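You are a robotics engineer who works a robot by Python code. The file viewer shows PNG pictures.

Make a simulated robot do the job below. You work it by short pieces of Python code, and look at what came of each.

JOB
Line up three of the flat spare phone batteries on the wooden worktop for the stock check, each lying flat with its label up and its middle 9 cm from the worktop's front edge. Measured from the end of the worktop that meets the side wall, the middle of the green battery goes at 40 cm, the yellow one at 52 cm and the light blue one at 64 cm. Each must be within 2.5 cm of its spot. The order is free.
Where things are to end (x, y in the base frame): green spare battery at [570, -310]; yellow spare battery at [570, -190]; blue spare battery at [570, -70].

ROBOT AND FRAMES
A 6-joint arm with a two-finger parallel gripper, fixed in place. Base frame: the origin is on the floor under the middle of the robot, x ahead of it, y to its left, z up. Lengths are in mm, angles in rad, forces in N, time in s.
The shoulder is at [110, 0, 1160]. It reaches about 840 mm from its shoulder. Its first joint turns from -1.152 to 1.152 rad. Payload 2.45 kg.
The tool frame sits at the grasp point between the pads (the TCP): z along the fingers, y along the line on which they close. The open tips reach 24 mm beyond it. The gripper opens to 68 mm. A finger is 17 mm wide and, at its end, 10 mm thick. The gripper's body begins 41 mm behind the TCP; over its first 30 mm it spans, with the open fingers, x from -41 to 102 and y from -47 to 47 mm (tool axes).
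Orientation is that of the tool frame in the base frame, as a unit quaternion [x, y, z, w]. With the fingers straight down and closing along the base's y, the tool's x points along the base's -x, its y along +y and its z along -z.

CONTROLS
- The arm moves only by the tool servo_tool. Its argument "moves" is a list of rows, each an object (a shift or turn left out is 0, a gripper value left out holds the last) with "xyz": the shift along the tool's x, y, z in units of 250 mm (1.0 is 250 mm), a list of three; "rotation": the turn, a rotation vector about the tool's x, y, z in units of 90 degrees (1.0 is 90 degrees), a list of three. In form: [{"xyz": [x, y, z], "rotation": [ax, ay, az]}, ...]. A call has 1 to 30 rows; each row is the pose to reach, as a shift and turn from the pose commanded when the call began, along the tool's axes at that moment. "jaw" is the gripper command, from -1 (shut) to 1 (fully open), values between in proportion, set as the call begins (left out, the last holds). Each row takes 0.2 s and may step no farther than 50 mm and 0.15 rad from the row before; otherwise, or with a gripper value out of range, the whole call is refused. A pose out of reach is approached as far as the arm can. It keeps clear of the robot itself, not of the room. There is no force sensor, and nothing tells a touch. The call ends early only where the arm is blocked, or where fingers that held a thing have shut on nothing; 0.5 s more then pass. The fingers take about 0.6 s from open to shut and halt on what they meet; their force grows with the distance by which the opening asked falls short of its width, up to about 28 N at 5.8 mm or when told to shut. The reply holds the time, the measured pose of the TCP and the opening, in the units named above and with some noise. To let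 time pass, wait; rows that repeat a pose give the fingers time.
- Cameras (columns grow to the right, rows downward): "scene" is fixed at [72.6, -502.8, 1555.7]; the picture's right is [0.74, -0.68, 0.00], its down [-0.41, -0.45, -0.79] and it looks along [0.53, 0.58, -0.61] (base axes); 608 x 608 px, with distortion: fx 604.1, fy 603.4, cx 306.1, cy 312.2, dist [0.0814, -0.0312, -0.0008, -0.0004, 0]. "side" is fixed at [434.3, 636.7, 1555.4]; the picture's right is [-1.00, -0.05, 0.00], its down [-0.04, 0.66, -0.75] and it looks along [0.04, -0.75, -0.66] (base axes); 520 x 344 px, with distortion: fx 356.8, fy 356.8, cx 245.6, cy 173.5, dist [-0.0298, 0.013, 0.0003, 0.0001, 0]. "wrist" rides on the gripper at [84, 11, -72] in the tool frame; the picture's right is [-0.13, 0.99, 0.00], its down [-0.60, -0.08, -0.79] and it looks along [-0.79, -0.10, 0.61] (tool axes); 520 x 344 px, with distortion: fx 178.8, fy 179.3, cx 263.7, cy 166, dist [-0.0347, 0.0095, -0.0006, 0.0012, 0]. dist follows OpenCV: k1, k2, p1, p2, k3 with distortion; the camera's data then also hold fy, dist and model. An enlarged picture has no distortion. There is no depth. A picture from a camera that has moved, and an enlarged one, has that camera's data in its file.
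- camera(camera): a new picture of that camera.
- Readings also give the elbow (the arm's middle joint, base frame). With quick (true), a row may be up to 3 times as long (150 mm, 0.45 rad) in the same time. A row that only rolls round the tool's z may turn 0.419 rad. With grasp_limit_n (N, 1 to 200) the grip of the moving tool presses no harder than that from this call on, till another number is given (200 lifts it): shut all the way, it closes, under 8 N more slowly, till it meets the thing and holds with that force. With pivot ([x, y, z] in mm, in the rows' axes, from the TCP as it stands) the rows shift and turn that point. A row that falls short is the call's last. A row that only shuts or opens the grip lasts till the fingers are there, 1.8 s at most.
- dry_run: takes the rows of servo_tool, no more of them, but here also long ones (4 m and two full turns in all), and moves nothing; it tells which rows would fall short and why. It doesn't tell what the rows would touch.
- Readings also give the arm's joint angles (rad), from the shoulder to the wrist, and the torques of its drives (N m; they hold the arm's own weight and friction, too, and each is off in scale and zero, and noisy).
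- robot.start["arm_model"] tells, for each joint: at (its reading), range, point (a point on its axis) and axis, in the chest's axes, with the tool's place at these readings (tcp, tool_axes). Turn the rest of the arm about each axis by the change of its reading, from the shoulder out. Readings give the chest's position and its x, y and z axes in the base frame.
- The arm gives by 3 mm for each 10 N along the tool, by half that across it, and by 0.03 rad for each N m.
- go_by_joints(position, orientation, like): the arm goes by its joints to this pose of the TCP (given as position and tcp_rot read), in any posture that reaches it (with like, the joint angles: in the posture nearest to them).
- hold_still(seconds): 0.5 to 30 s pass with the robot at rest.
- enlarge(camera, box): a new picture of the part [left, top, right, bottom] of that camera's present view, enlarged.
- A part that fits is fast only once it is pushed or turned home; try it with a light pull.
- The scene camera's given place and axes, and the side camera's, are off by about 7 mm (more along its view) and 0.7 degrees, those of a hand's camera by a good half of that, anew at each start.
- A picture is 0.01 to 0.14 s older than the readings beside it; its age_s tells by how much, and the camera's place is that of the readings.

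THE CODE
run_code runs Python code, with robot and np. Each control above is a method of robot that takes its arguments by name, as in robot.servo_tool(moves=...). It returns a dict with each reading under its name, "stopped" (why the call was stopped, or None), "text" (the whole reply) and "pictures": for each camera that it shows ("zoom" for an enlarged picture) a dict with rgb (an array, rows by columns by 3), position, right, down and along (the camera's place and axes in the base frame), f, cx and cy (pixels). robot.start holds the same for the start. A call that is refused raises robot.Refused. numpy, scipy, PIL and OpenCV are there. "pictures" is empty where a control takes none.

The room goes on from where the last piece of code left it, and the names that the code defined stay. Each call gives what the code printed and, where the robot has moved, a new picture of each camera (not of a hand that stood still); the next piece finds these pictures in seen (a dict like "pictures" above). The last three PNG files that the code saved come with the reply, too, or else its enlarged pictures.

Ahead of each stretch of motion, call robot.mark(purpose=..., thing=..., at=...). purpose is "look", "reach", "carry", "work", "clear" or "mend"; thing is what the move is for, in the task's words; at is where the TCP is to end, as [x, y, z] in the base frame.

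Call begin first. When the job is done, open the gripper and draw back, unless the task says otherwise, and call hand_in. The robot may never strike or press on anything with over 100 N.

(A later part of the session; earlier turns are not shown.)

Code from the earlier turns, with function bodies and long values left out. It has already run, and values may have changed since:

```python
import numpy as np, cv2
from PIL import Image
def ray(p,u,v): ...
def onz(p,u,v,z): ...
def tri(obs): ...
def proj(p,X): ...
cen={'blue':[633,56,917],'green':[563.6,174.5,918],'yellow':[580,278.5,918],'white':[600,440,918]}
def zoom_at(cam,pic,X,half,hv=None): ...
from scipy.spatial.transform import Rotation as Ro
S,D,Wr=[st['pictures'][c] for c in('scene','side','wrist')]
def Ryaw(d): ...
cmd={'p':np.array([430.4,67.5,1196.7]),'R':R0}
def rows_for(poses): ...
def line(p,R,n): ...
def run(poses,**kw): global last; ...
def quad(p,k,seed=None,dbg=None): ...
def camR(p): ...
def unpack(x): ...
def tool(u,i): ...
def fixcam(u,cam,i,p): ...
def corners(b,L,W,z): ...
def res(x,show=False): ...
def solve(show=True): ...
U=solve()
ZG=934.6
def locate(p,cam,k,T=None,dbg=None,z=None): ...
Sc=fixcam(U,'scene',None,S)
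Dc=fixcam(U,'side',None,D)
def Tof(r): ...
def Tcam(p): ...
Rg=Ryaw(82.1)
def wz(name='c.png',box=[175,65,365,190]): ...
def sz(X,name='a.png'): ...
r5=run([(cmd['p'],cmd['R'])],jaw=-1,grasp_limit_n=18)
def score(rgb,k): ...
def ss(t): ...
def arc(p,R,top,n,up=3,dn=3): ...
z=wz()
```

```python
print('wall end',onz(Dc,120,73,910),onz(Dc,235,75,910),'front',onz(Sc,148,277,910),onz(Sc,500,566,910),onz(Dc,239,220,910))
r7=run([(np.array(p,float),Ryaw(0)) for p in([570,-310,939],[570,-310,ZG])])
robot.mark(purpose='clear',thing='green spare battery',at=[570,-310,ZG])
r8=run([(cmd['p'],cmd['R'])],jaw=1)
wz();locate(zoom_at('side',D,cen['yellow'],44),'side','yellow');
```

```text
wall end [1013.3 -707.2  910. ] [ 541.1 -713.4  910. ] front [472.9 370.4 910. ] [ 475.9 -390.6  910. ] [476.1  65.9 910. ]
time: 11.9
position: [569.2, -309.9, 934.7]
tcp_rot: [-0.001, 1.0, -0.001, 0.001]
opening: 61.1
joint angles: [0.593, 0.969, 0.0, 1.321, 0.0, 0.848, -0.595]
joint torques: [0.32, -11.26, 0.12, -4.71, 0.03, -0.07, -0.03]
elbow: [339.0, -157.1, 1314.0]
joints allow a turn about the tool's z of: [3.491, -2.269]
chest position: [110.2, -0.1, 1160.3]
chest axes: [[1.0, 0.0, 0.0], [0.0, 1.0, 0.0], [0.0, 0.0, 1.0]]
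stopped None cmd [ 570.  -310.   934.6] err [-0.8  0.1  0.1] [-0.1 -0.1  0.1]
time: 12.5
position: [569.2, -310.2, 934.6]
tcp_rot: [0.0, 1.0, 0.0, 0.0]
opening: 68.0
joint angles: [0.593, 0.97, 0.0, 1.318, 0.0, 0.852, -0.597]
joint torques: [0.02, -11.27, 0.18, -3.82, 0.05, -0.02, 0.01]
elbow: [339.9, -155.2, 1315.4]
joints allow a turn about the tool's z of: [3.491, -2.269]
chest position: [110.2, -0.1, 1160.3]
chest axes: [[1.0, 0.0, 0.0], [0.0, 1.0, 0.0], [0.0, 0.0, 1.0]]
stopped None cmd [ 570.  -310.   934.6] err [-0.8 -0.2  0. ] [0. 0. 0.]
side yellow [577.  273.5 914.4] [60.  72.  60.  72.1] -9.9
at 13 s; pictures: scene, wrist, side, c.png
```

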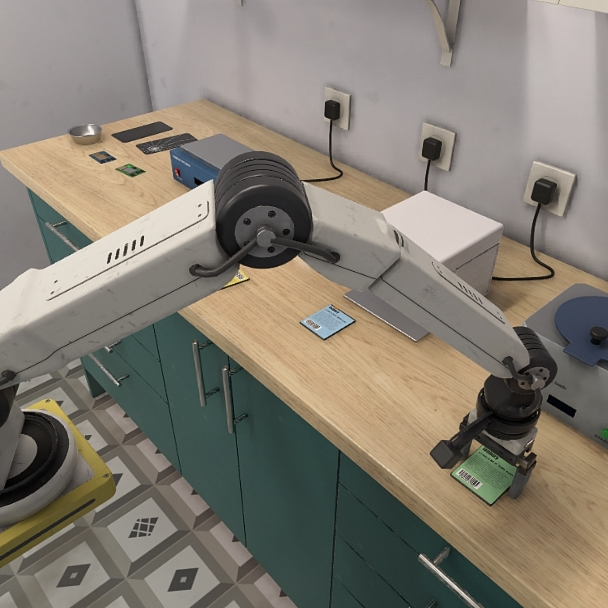

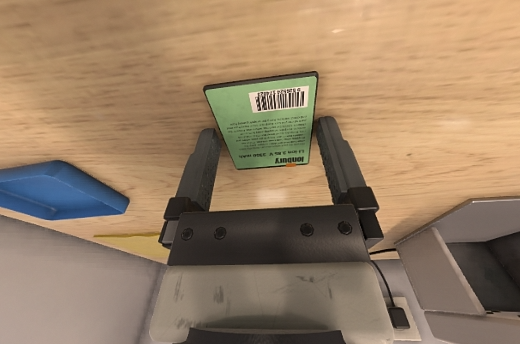

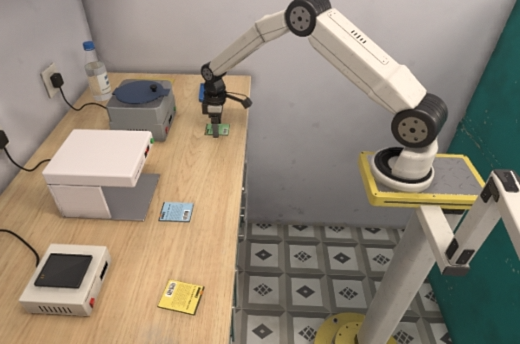

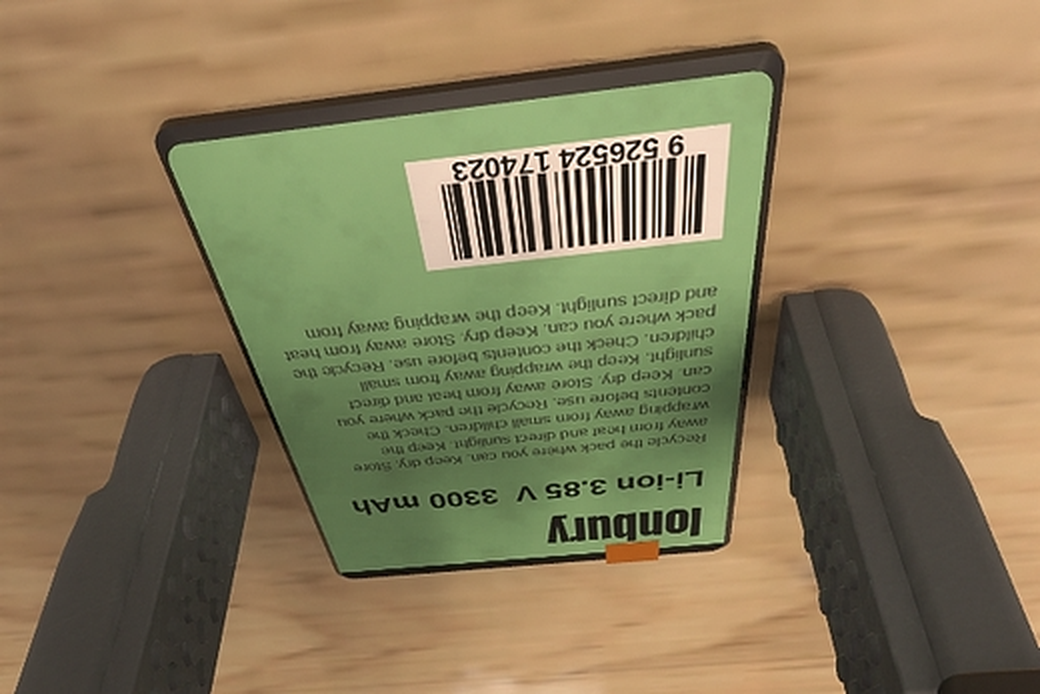

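```python
def arc(p,R,top,n,up=3,dn=3,lag=1):
    p=np.array(p,float);p0=cmd['p'];rv=(cmd['R'].inv()*R).as_rotvec();out=[]
    for i in range(1,n+1):
        s=ss((i-lag)/(n-lag));q=p0+(p-p0)*s
        q[2]=p0[2]+(top-p0[2])*np.sin(min(i/up,1)*np.pi/2) if i<=n-dn else p[2]+(top-p[2])*np.sin((n-i)/dn*np.pi/2)
        out.append((q,cmd['R']*Ro.from_rotvec(rv*s)))
    print('max step',max(np.linalg.norm(b[0]-a[0]) for a,b in zip(out,out[1:])))
    return out
robot.mark(purpose='reach',thing='yellow spare battery',at=[575.9,273.8,ZG])
r9=run(arc([575.9,273.8,952],Ryaw(-9.9),975,20,up=3,dn=4,lag=1.5))
cen['yellow']=[577,273.6,914.4];dbg=[]
p=wz(box=[175,45,365,170])
for T in(Tof(r9),Tcam(p)):
    g=locate(p,'wrist','yellow',T,dbg);print('rel',g[0]-T[0])
Image.fromarray(dbg[0]).resize((1040,694),Image.LANCZOS).save('c.png')
```

```text
max step 47.25686990656336
time: 17.0
position: [576.1, 273.8, 951.9]
tcp_rot: [0.084, 0.996, 0.0, 0.002]
opening: 68.1
joint angles: [-0.532, 0.894, 0.0, 1.41, -0.002, 0.836, 0.703]
joint torques: [-0.14, -11.68, 0.08, -4.98, 0.09, 0.09, 0.06]
elbow: [338.5, 136.4, 1334.3]
joints allow a turn about the tool's z of: [2.269, -3.665]
chest position: [110.2, -0.1, 1160.3]
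chest axes: [[1.0, 0.0, 0.0], [0.0, 1.0, 0.0], [0.0, 0.0, 1.0]]
stopped None cmd [575.9 273.8 952. ] err [ 0.2  0.  -0.1] [-0.  -0.2  0.3]
wrist yellow [578.  272.9 914.4] [59.5 71.4 59.1 70.9] -9.9
rel [  1.9  -0.9 -37.5]
wrist yellow [578.1 274.5 914.4] [59.8 71.7 59.3 71.2] -10.1
rel [  2.2  -1.1 -38. ]
at 17 s; pictures: scene, wrist, side, c.png
```

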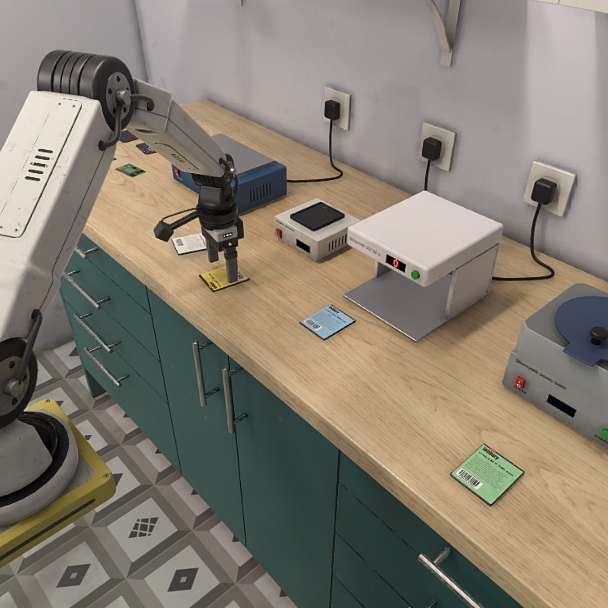

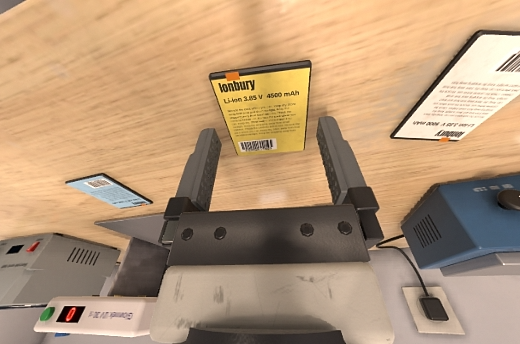

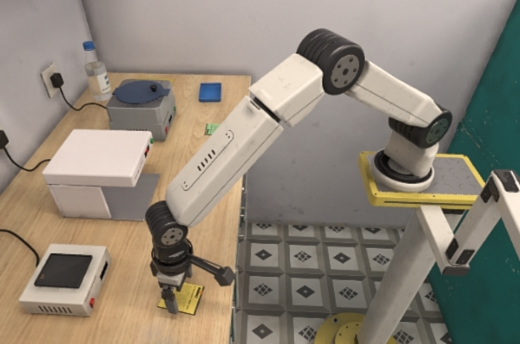

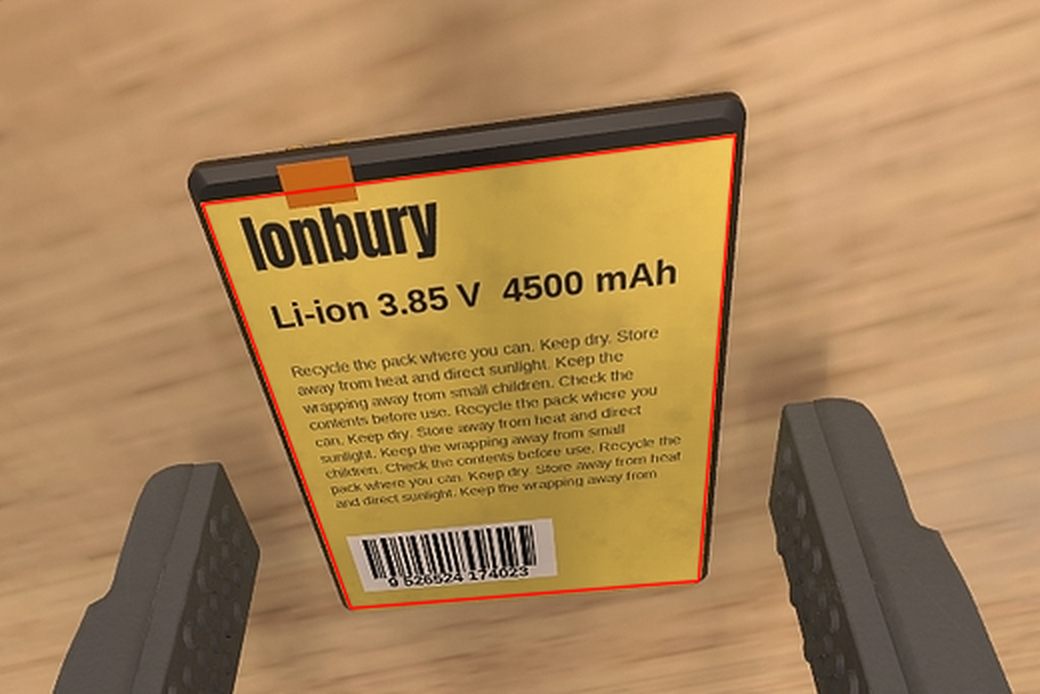

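```python
r10=run([(np.array([576.4,273.2,z]),Ryaw(-10)) for z in(945,938.5,ZG)])
wz();
```

```text
time: 17.8
position: [576.5, 272.3, 933.6]
tcp_rot: [0.084, 0.996, 0.0, 0.002]
opening: 68.1
joint angles: [-0.529, 0.929, 0.0, 1.401, -0.002, 0.808, 0.7]
joint torques: [-0.17, -12.2, 0.15, -4.74, -0.02, 0.06, 0.06]
elbow: [342.2, 139.3, 1326.0]
joints allow a turn about the tool's z of: [2.269, -3.665]
chest position: [110.2, -0.1, 1160.3]
chest axes: [[1.0, 0.0, 0.0], [0.0, 1.0, 0.0], [0.0, 0.0, 1.0]]
stopped None cmd [576.4 273.2 934.6] err [ 0.1 -0.9 -1. ] [-0.  -0.2  0.4]
at 18 s; pictures: scene, wrist, side, c.png
```

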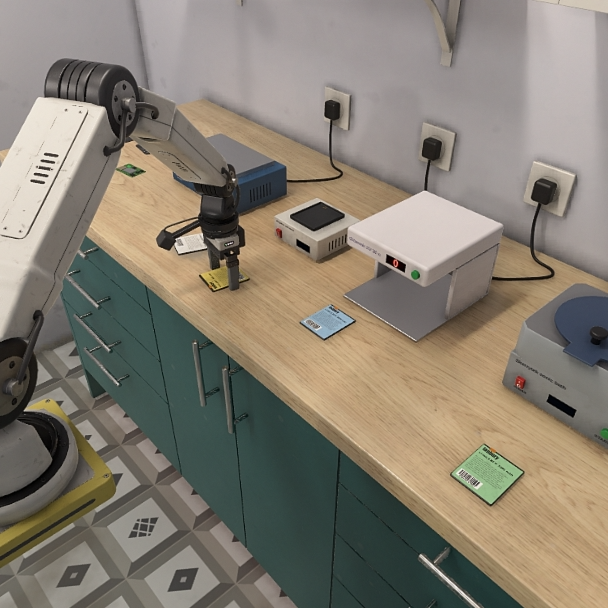

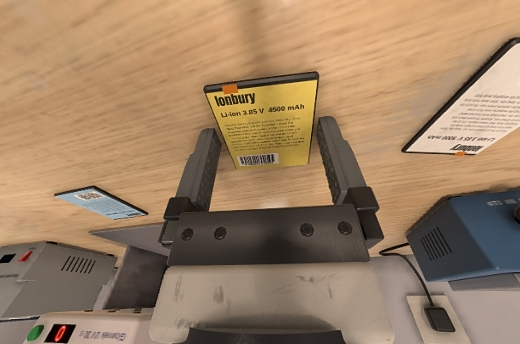

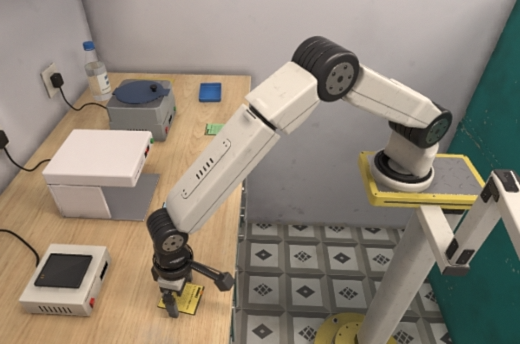

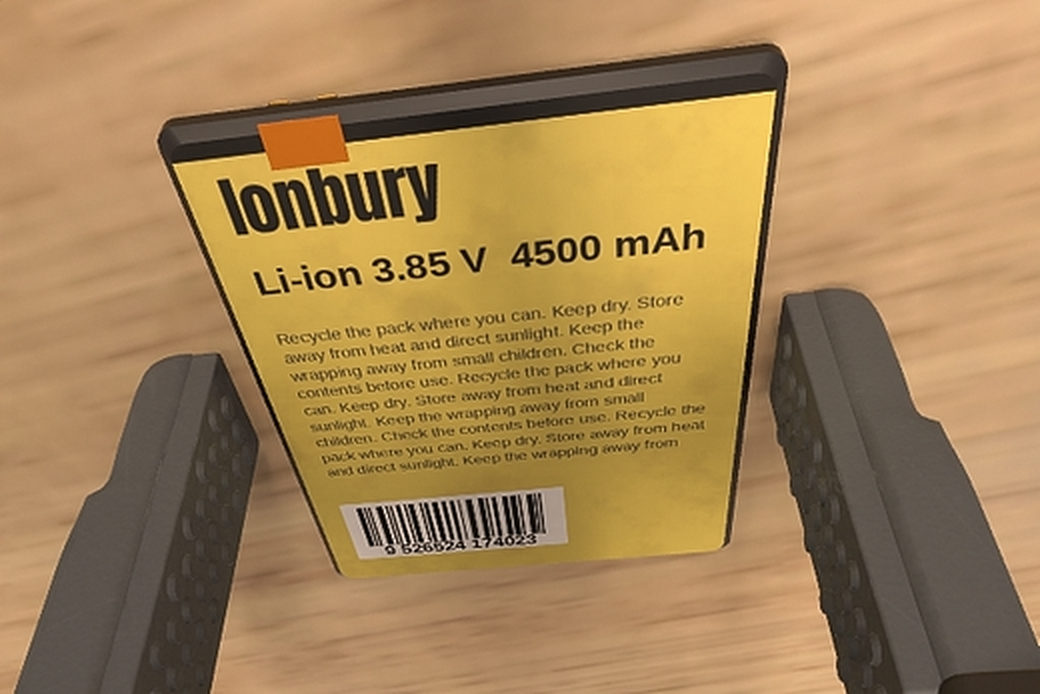

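```python
r=run([(cmd['p'],cmd['R'])],jaw=-1,grasp_limit_n=18)
assert 59<r['opening']<63
robot.mark(purpose='carry',thing='yellow spare battery',at=[570,-190,ZG])
r=run(arc([570,-190,946],Ryaw(0),970,16,up=4,dn=4)+[(np.array([570,-190,z]),Ryaw(0)) for z in(938.5,ZG)])
wz();sz([570,-190,925]);
```

```text
time: 18.5
position: [576.5, 272.4, 933.6]
tcp_rot: [0.087, 0.996, -0.001, 0.002]
opening: 61.2
joint angles: [-0.531, 0.929, 0.0, 1.401, -0.002, 0.808, 0.707]
joint torques: [0.13, -12.13, 0.15, -4.67, 0.0, 0.04, 0.07]
elbow: [342.2, 139.3, 1326.0]
joints allow a turn about the tool's z of: [2.269, -3.665]
chest position: [110.2, -0.1, 1160.3]
chest axes: [[1.0, 0.0, 0.0], [0.0, 1.0, 0.0], [0.0, 0.0, 1.0]]
stopped None cmd [576.4 273.2 934.6] err [ 0.1 -0.8 -1. ] [-0.1 -0.2  0. ]
max step 46.255792433078845
time: 22.4
position: [570.2, -188.7, 935.0]
tcp_rot: [0.001, 1.0, 0.0, -0.001]
opening: 61.2
joint angles: [0.391, 0.829, 0.0, 1.604, -0.003, 0.71, -0.384]
joint torques: [0.2, -11.45, 0.05, -4.59, -0.01, -0.04, 0.02]
elbow: [345.8, -96.2, 1353.0]
joints allow a turn about the tool's z of: [3.316, -2.618]
chest position: [110.2, -0.1, 1160.3]
chest axes: [[1.0, 0.0, 0.0], [0.0, 1.0, 0.0], [0.0, 0.0, 1.0]]
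stopped None cmd [ 570.  -190.   934.6] err [0.2 1.3 0.4] [ 0.   0.1 -0.1]
at 22 s; pictures: scene, wrist, side, c.png, a.png
```

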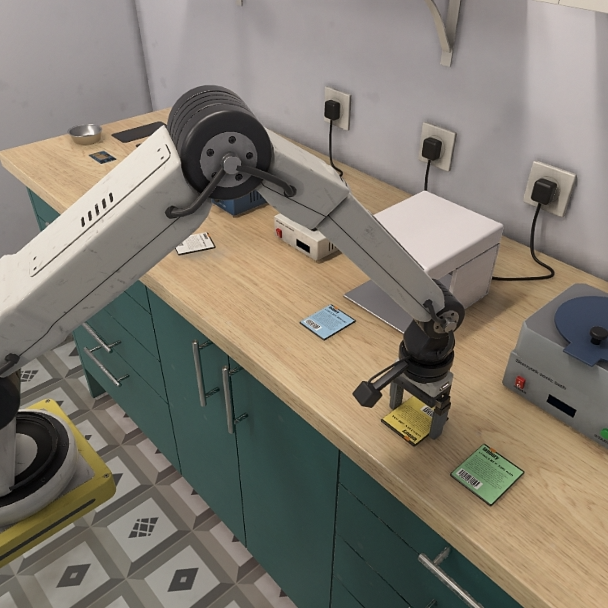

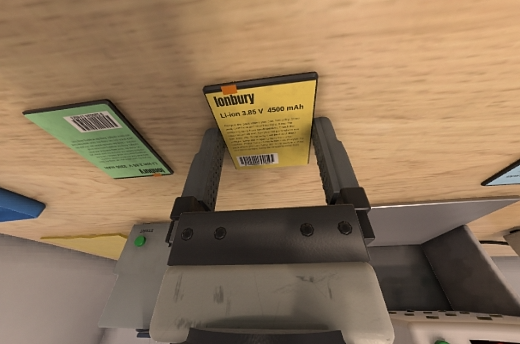

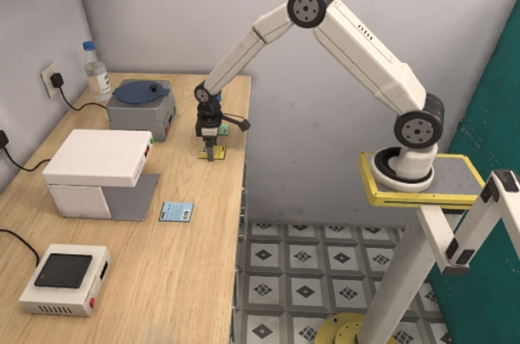

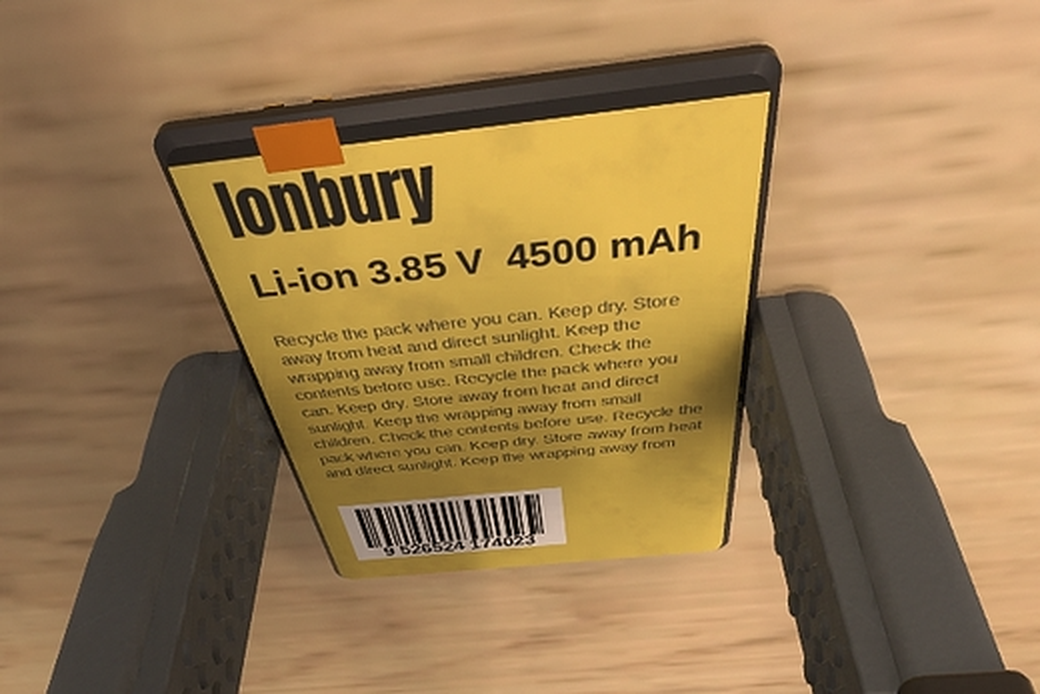

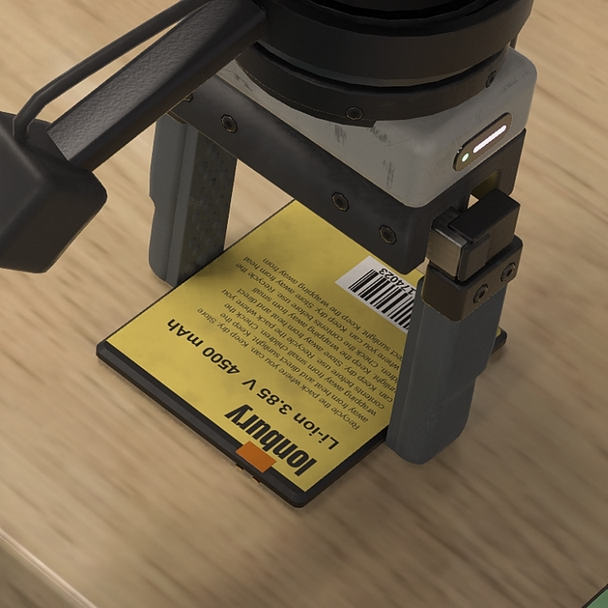

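```python
b=locate(zoom_at('scene',S,cen['blue'],50),'scene','blue')
assert np.linalg.norm(b[0][:2]-[629.1,50.5])<2
robot.mark(purpose='clear',thing='yellow spare battery',at=[570,-190,ZG])
r=run([(cmd['p'],cmd['R'])],jaw=1)
assert r['opening']>66
robot.mark(purpose='reach',thing='blue spare battery',at=[629,50.4,ZG])
r=run(arc([629,50.4,952],Ryaw(0),970,11,up=3,dn=3,lag=1.7))
cen['blue']=[629,50.4,914.4];dbg=[]
p=wz(box=[175,45,365,170])
for T in(Tof(r),Tcam(p)):
    g=locate(p,'wrist','blue',T,dbg);print('rel',g[0]-T[0])
Image.fromarray(dbg[0]).resize((1040,694),Image.LANCZOS).save('c.png')
```

```text
scene blue [629.1  50.5 914.4] [59.8 72.1 59.7 72.3] -0.1
time: 23.3
position: [569.7, -188.2, 934.7]
tcp_rot: [-0.001, 1.0, 0.0, -0.002]
opening: 68.1
joint angles: [0.391, 0.827, 0.0, 1.606, -0.002, 0.709, -0.389]
joint torques: [0.36, -10.74, 0.1, -4.49, -0.07, 0.12, 0.02]
elbow: [345.8, -96.2, 1353.0]
joints allow a turn about the tool's z of: [3.316, -2.618]
chest position: [110.2, -0.1, 1160.3]
chest axes: [[1.0, 0.0, 0.0], [0.0, 1.0, 0.0], [0.0, 0.0, 1.0]]
stopped None cmd [ 570.  -190.   934.6] err [-0.3  1.8  0.1] [0.  0.2 0.1]
max step 39.72944844182532
time: 25.9
position: [629.2, 50.0, 951.0]
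tcp_rot: [0.0, 1.0, 0.0, -0.002]
opening: 68.1
joint angles: [-0.099, 0.848, 0.0, 1.497, -0.003, 0.798, 0.101]
joint torques: [0.28, -11.58, 0.1, -4.67, 0.09, 0.0, -0.03]
elbow: [365.1, 24.8, 1348.5]
joints allow a turn about the tool's z of: [2.793, -2.967]
chest position: [110.2, -0.1, 1160.3]
chest axes: [[1.0, 0.0, 0.0], [0.0, 1.0, 0.0], [0.0, 0.0, 1.0]]
stopped None cmd [629.   50.4 952. ] err [ 0.2 -0.4 -1. ] [0.  0.2 0. ]
wrist blue [629.2  49.1 914.4] [59.2 71.3 59.  71.3] -0.1
rel [ -0.   -0.9 -36.6]
wrist blue [628.1  50.5 914.4] [59.1 71.3 59.  71.4] -0.1
rel [ -0.   -1.1 -36.5]
at 26 s; pictures: scene, wrist, side, c.png
```

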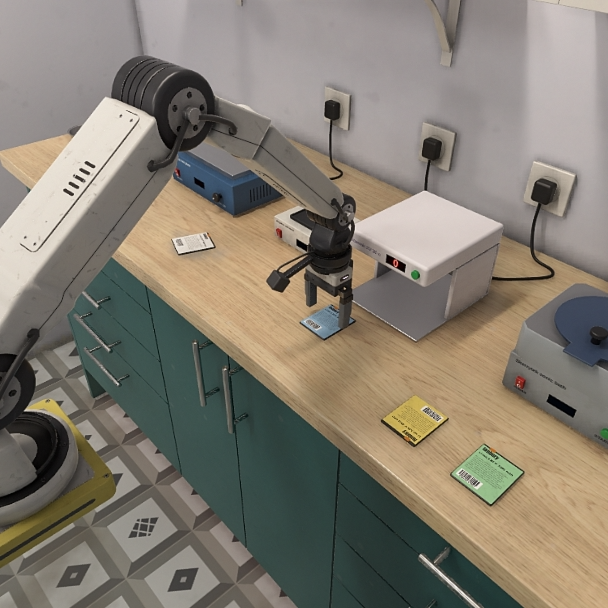

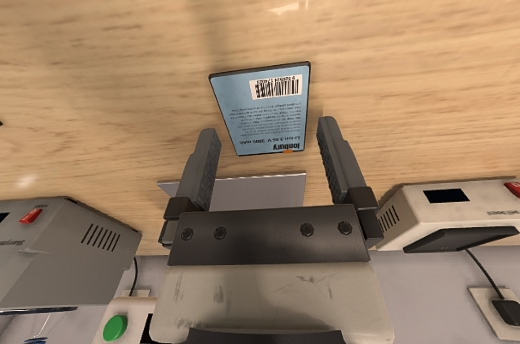

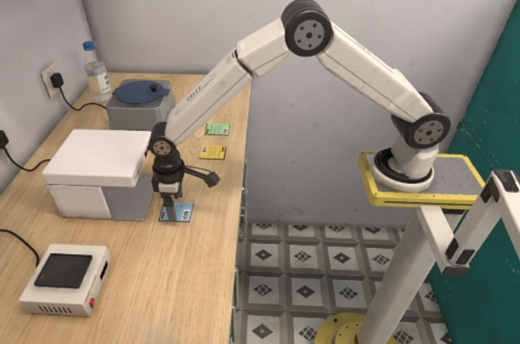

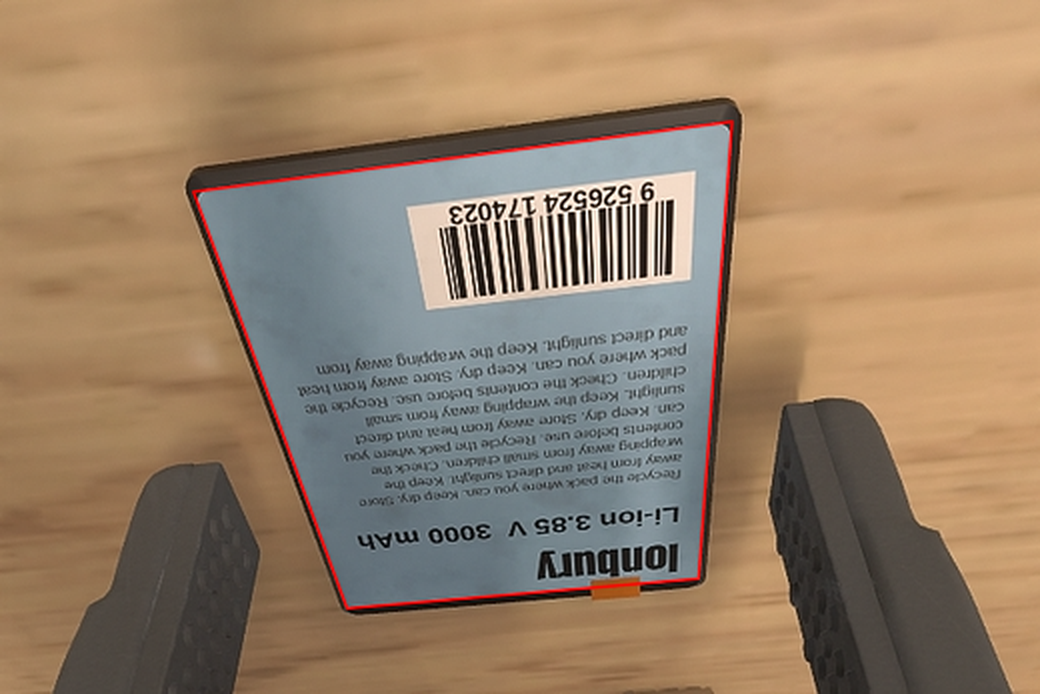

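```python
r=run([(np.array([629.8,49.6,z]),Ryaw(0)) for z in(945,938.5,ZG+.2)])
wz();
```

```text
time: 26.8
position: [630.4, 49.5, 932.9]
tcp_rot: [-0.001, 1.0, 0.0, -0.002]
opening: 68.1
joint angles: [-0.096, 0.887, 0.0, 1.487, -0.002, 0.77, 0.096]
joint torques: [0.4, -11.34, 0.11, -4.09, 0.08, -0.21, 0.0]
elbow: [371.0, 26.3, 1338.1]
joints allow a turn about the tool's z of: [2.793, -2.967]
chest position: [110.1, -0.1, 1160.3]
chest axes: [[1.0, 0.0, 0.0001], [0.0, 1.0, 0.0], [-0.0001, 0.0, 1.0]]
stopped None cmd [629.8  49.6 934.8] err [ 0.6 -0.1 -1.9] [0.  0.2 0.1]
at 27 s; pictures: scene, wrist, side, c.png
```

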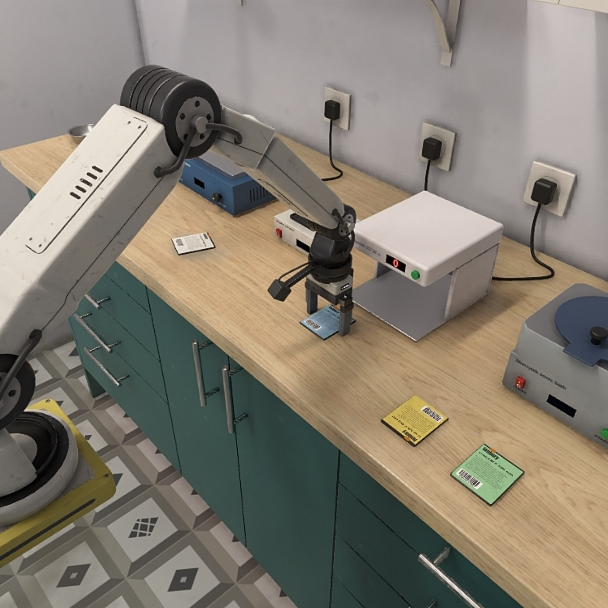

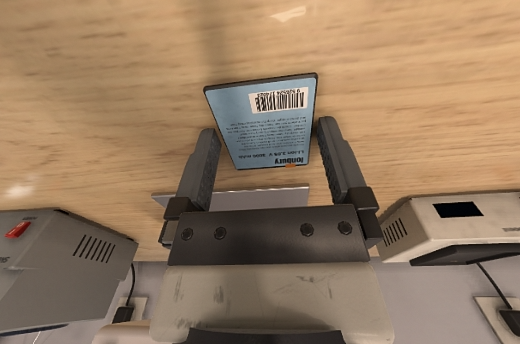

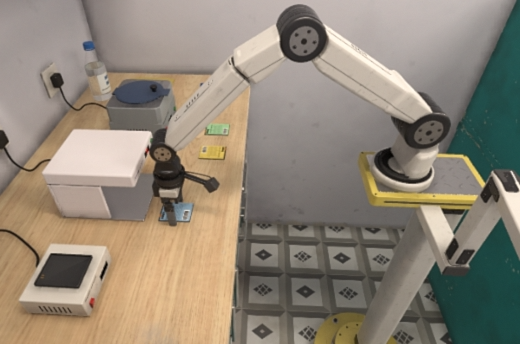

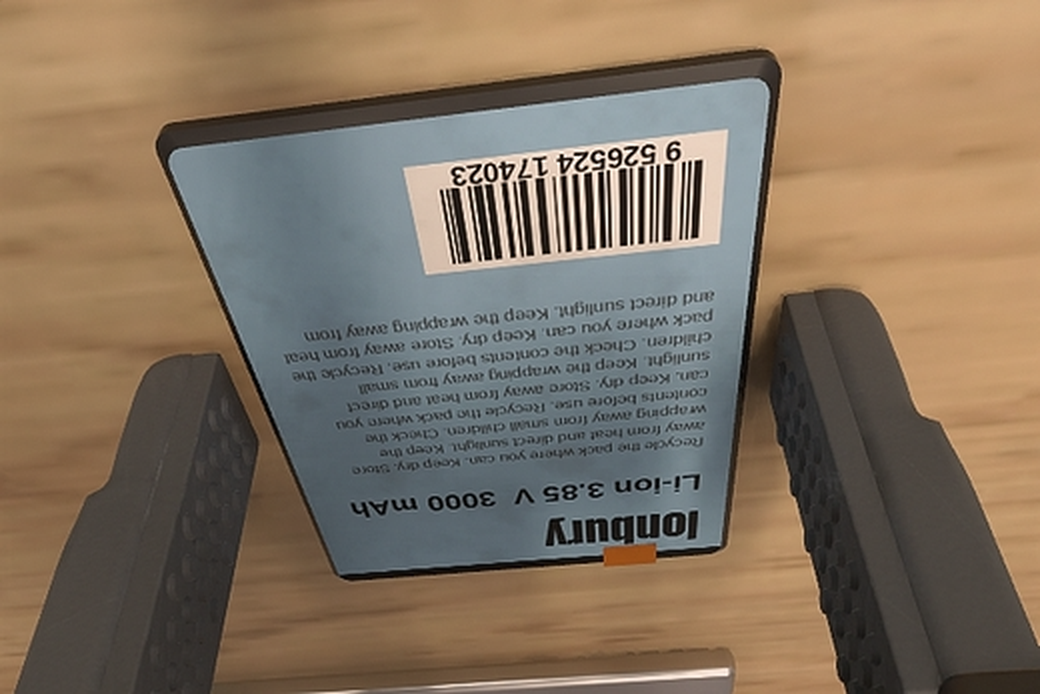

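```python
r=run([(cmd['p'],cmd['R'])],jaw=-1,grasp_limit_n=18)
assert 59<r['opening']<63
robot.mark(purpose='carry',thing='blue spare battery',at=[570,-70,ZG])
r=run(arc([570,-70,945],Ryaw(0),958,7,up=3,dn=3)+[(np.array([570,-70,z]),Ryaw(0)) for z in(938.5,ZG-.2)])
wz();sz([570,-70,925]);
```

```text
time: 27.5
position: [630.4, 49.5, 932.9]
tcp_rot: [-0.001, 1.0, 0.001, -0.002]
opening: 61.4
joint angles: [-0.096, 0.887, 0.0, 1.487, 0.0, 0.77, 0.094]
joint torques: [0.27, -11.72, 0.14, -4.45, 0.08, 0.01, -0.02]
elbow: [371.0, 26.3, 1338.1]
joints allow a turn about the tool's z of: [2.793, -2.967]
chest position: [110.2, -0.1, 1160.3]
chest axes: [[1.0, 0.0, 0.0], [0.0, 1.0, 0.0], [0.0, 0.0, 1.0]]
stopped None cmd [629.8  49.6 934.8] err [ 0.6 -0.1 -1.9] [0.1 0.2 0.1]
max step 32.238178434499574
time: 29.7
position: [571.6, -69.7, 933.7]
tcp_rot: [-0.001, 1.0, 0.001, -0.002]
opening: 61.3
joint angles: [0.15, 0.759, 0.0, 1.747, 0.0, 0.637, -0.152]
joint torques: [-0.01, -10.09, 0.06, -4.02, -0.07, -0.04, 0.07]
elbow: [348.1, -40.1, 1369.1]
joints allow a turn about the tool's z of: [3.142, -2.793]
chest position: [110.2, -0.1, 1160.3]
chest axes: [[1.0, 0.0, 0.0], [0.0, 1.0, 0.0], [0.0, 0.0, 1.0]]
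stopped None cmd [570.  -70.  934.4] err [ 1.6  0.3 -0.7] [0.1 0.2 0.1]
at 30 s; pictures: scene, wrist, side, c.png, a.png
```

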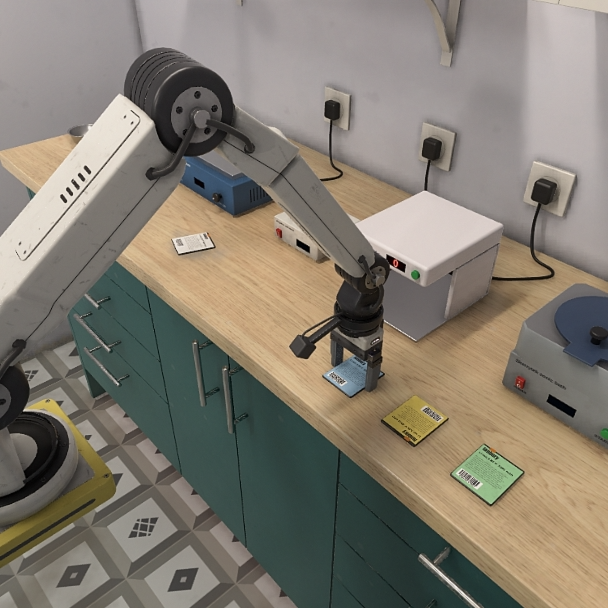

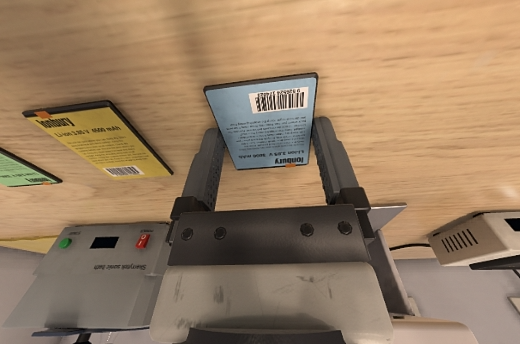

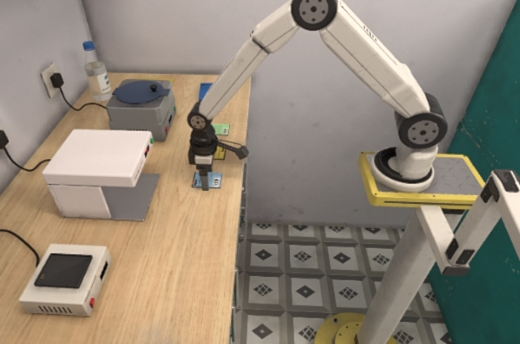

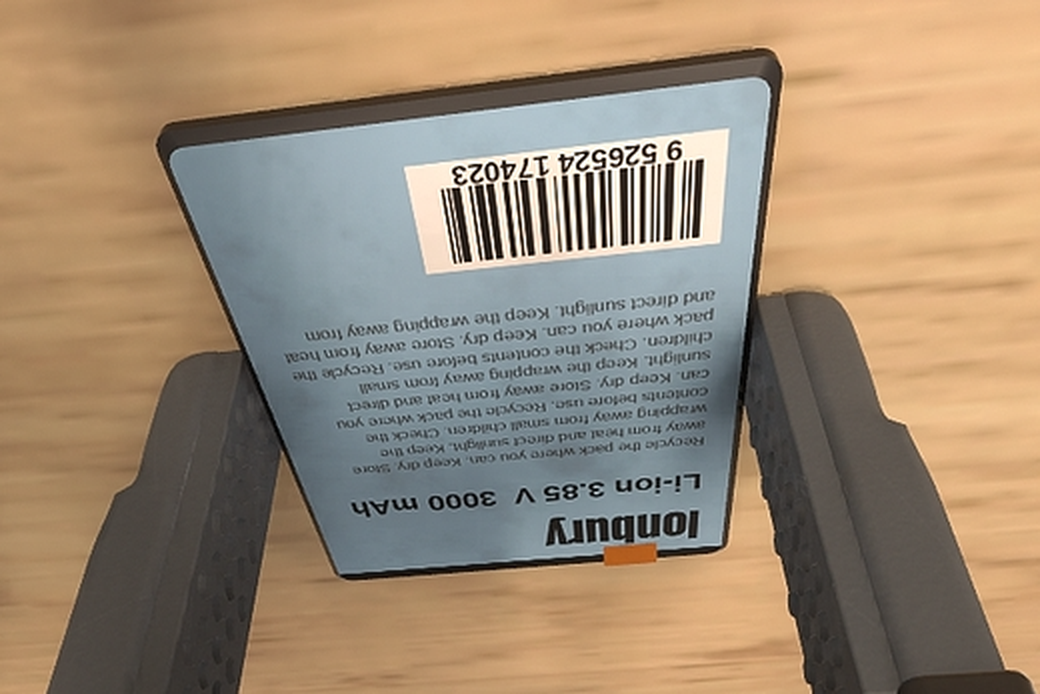

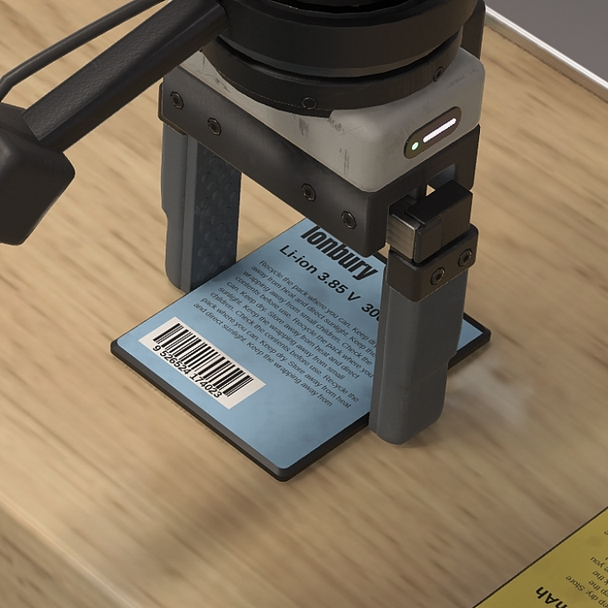

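```python
robot.mark(purpose='clear',thing='blue spare battery',at=[500,-70,1110])
r=run([(cmd['p'],cmd['R'])],jaw=1)
assert r['opening']>66
r=run([(np.array([x,-70.,z]),Ryaw(0)) for x,z in((570,950),(566,978),(552,1016),(532,1056),(511,1091),(500,1110))])
cen.update(green=[570,-310,914.4],yellow=[570,-190,914.4],blue=[570,-70,914.4])
Image.fromarray(robot.enlarge(camera='scene',box=[295,290,545,540])['pictures']['zoom']['rgb']).save('a.png')
wp=fixcam(U,'wrist',Tof(r),Wr)
for k in('green','yellow','blue'):
    try:
        locate(zoom_at('scene',Sc,cen[k],55),'scene',k)
        locate(zoom_at('wrist',wp,cen[k],60),'wrist',k,Tof(r))
    except Exception as e:print(k,e)
```

```text
time: 30.3
position: [571.6, -69.7, 933.6]
tcp_rot: [-0.001, 1.0, 0.001, -0.002]
opening: 68.2
joint angles: [0.15, 0.759, 0.0, 1.747, -0.002, 0.637, -0.152]
joint torques: [0.19, -10.63, 0.11, -3.97, 0.02, 0.05, 0.0]
elbow: [348.1, -40.1, 1369.1]
joints allow a turn about the tool's z of: [3.142, -2.793]
chest position: [110.2, -0.1, 1160.3]
chest axes: [[1.0, 0.0, 0.0], [0.0, 1.0, 0.0], [0.0, 0.0, 1.0]]
stopped None cmd [570.  -70.  934.4] err [ 1.6  0.3 -0.8] [0.1 0.2 0.1]
time: 32.0
position: [500.4, -69.7, 1108.2]
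tcp_rot: [-0.001, 1.0, 0.001, -0.002]
opening: 68.2
joint angles: [0.176, 0.229, 0.0, 1.96, 0.0, 0.953, -0.176]
joint torques: [0.22, -7.16, 0.12, -5.42, -0.04, 0.13, 0.02]
elbow: [210.1, -17.2, 1464.5]
joints allow a turn about the tool's z of: [3.142, -2.793]
chest position: [110.2, -0.1, 1160.3]
chest axes: [[1.0, 0.0, 0.0], [0.0, 1.0, 0.0], [0.0, 0.0, 1.0]]
stopped None cmd [ 500.  -70. 1110.] err [ 0.4  0.3 -1.8] [0.1 0.2 0.1]
scene green [ 568.7 -309.6  914.4] [72.  59.8 72.  60. ] 0.2
wrist green [ 567.4 -307.8  914.4] [71.1 58.6 71.1 58.6] 0.4
scene yellow [ 571.1 -189.3  914.4] [71.6 59.6 71.5 59.5] -0.1
wrist yellow [ 570.  -188.9  914.4] [58.4 70.5 58.4 70.2] -0.0
scene blue [569.2 -69.3 914.4] [72.2 59.9 72.2 59.9] -0.1
wrist blue [568.4 -69.8 914.4] [59.2 71.  58.9 71. ] -0.0
at 32 s; pictures: scene, wrist, side, a.png
```

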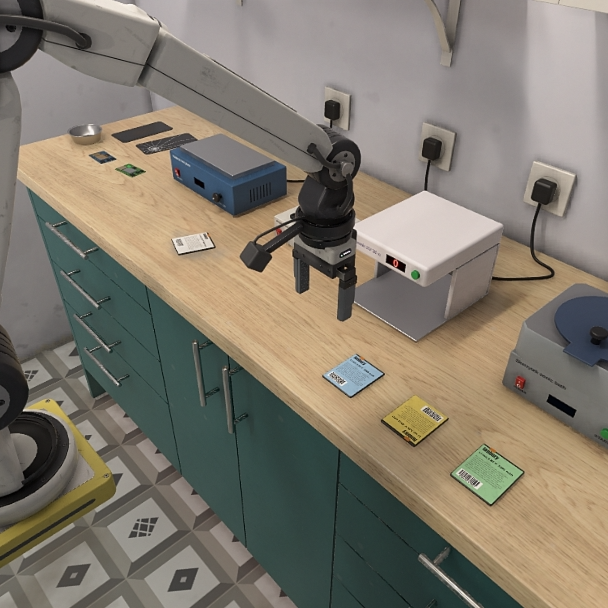

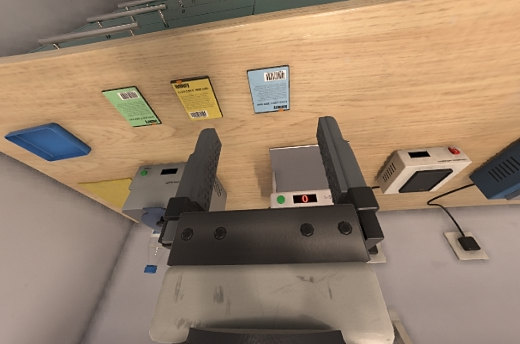

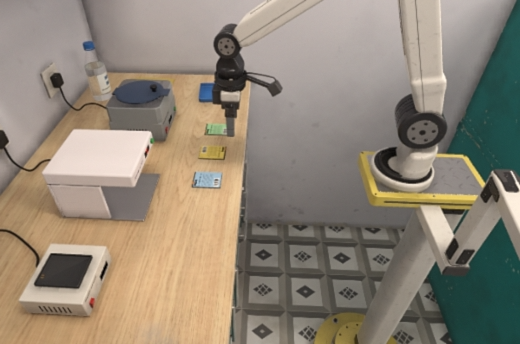

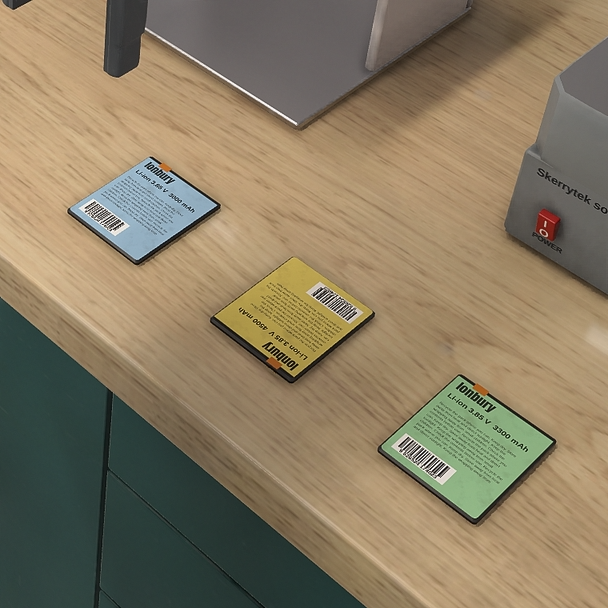

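Request:
hand_in()

```text
Handed in.
```

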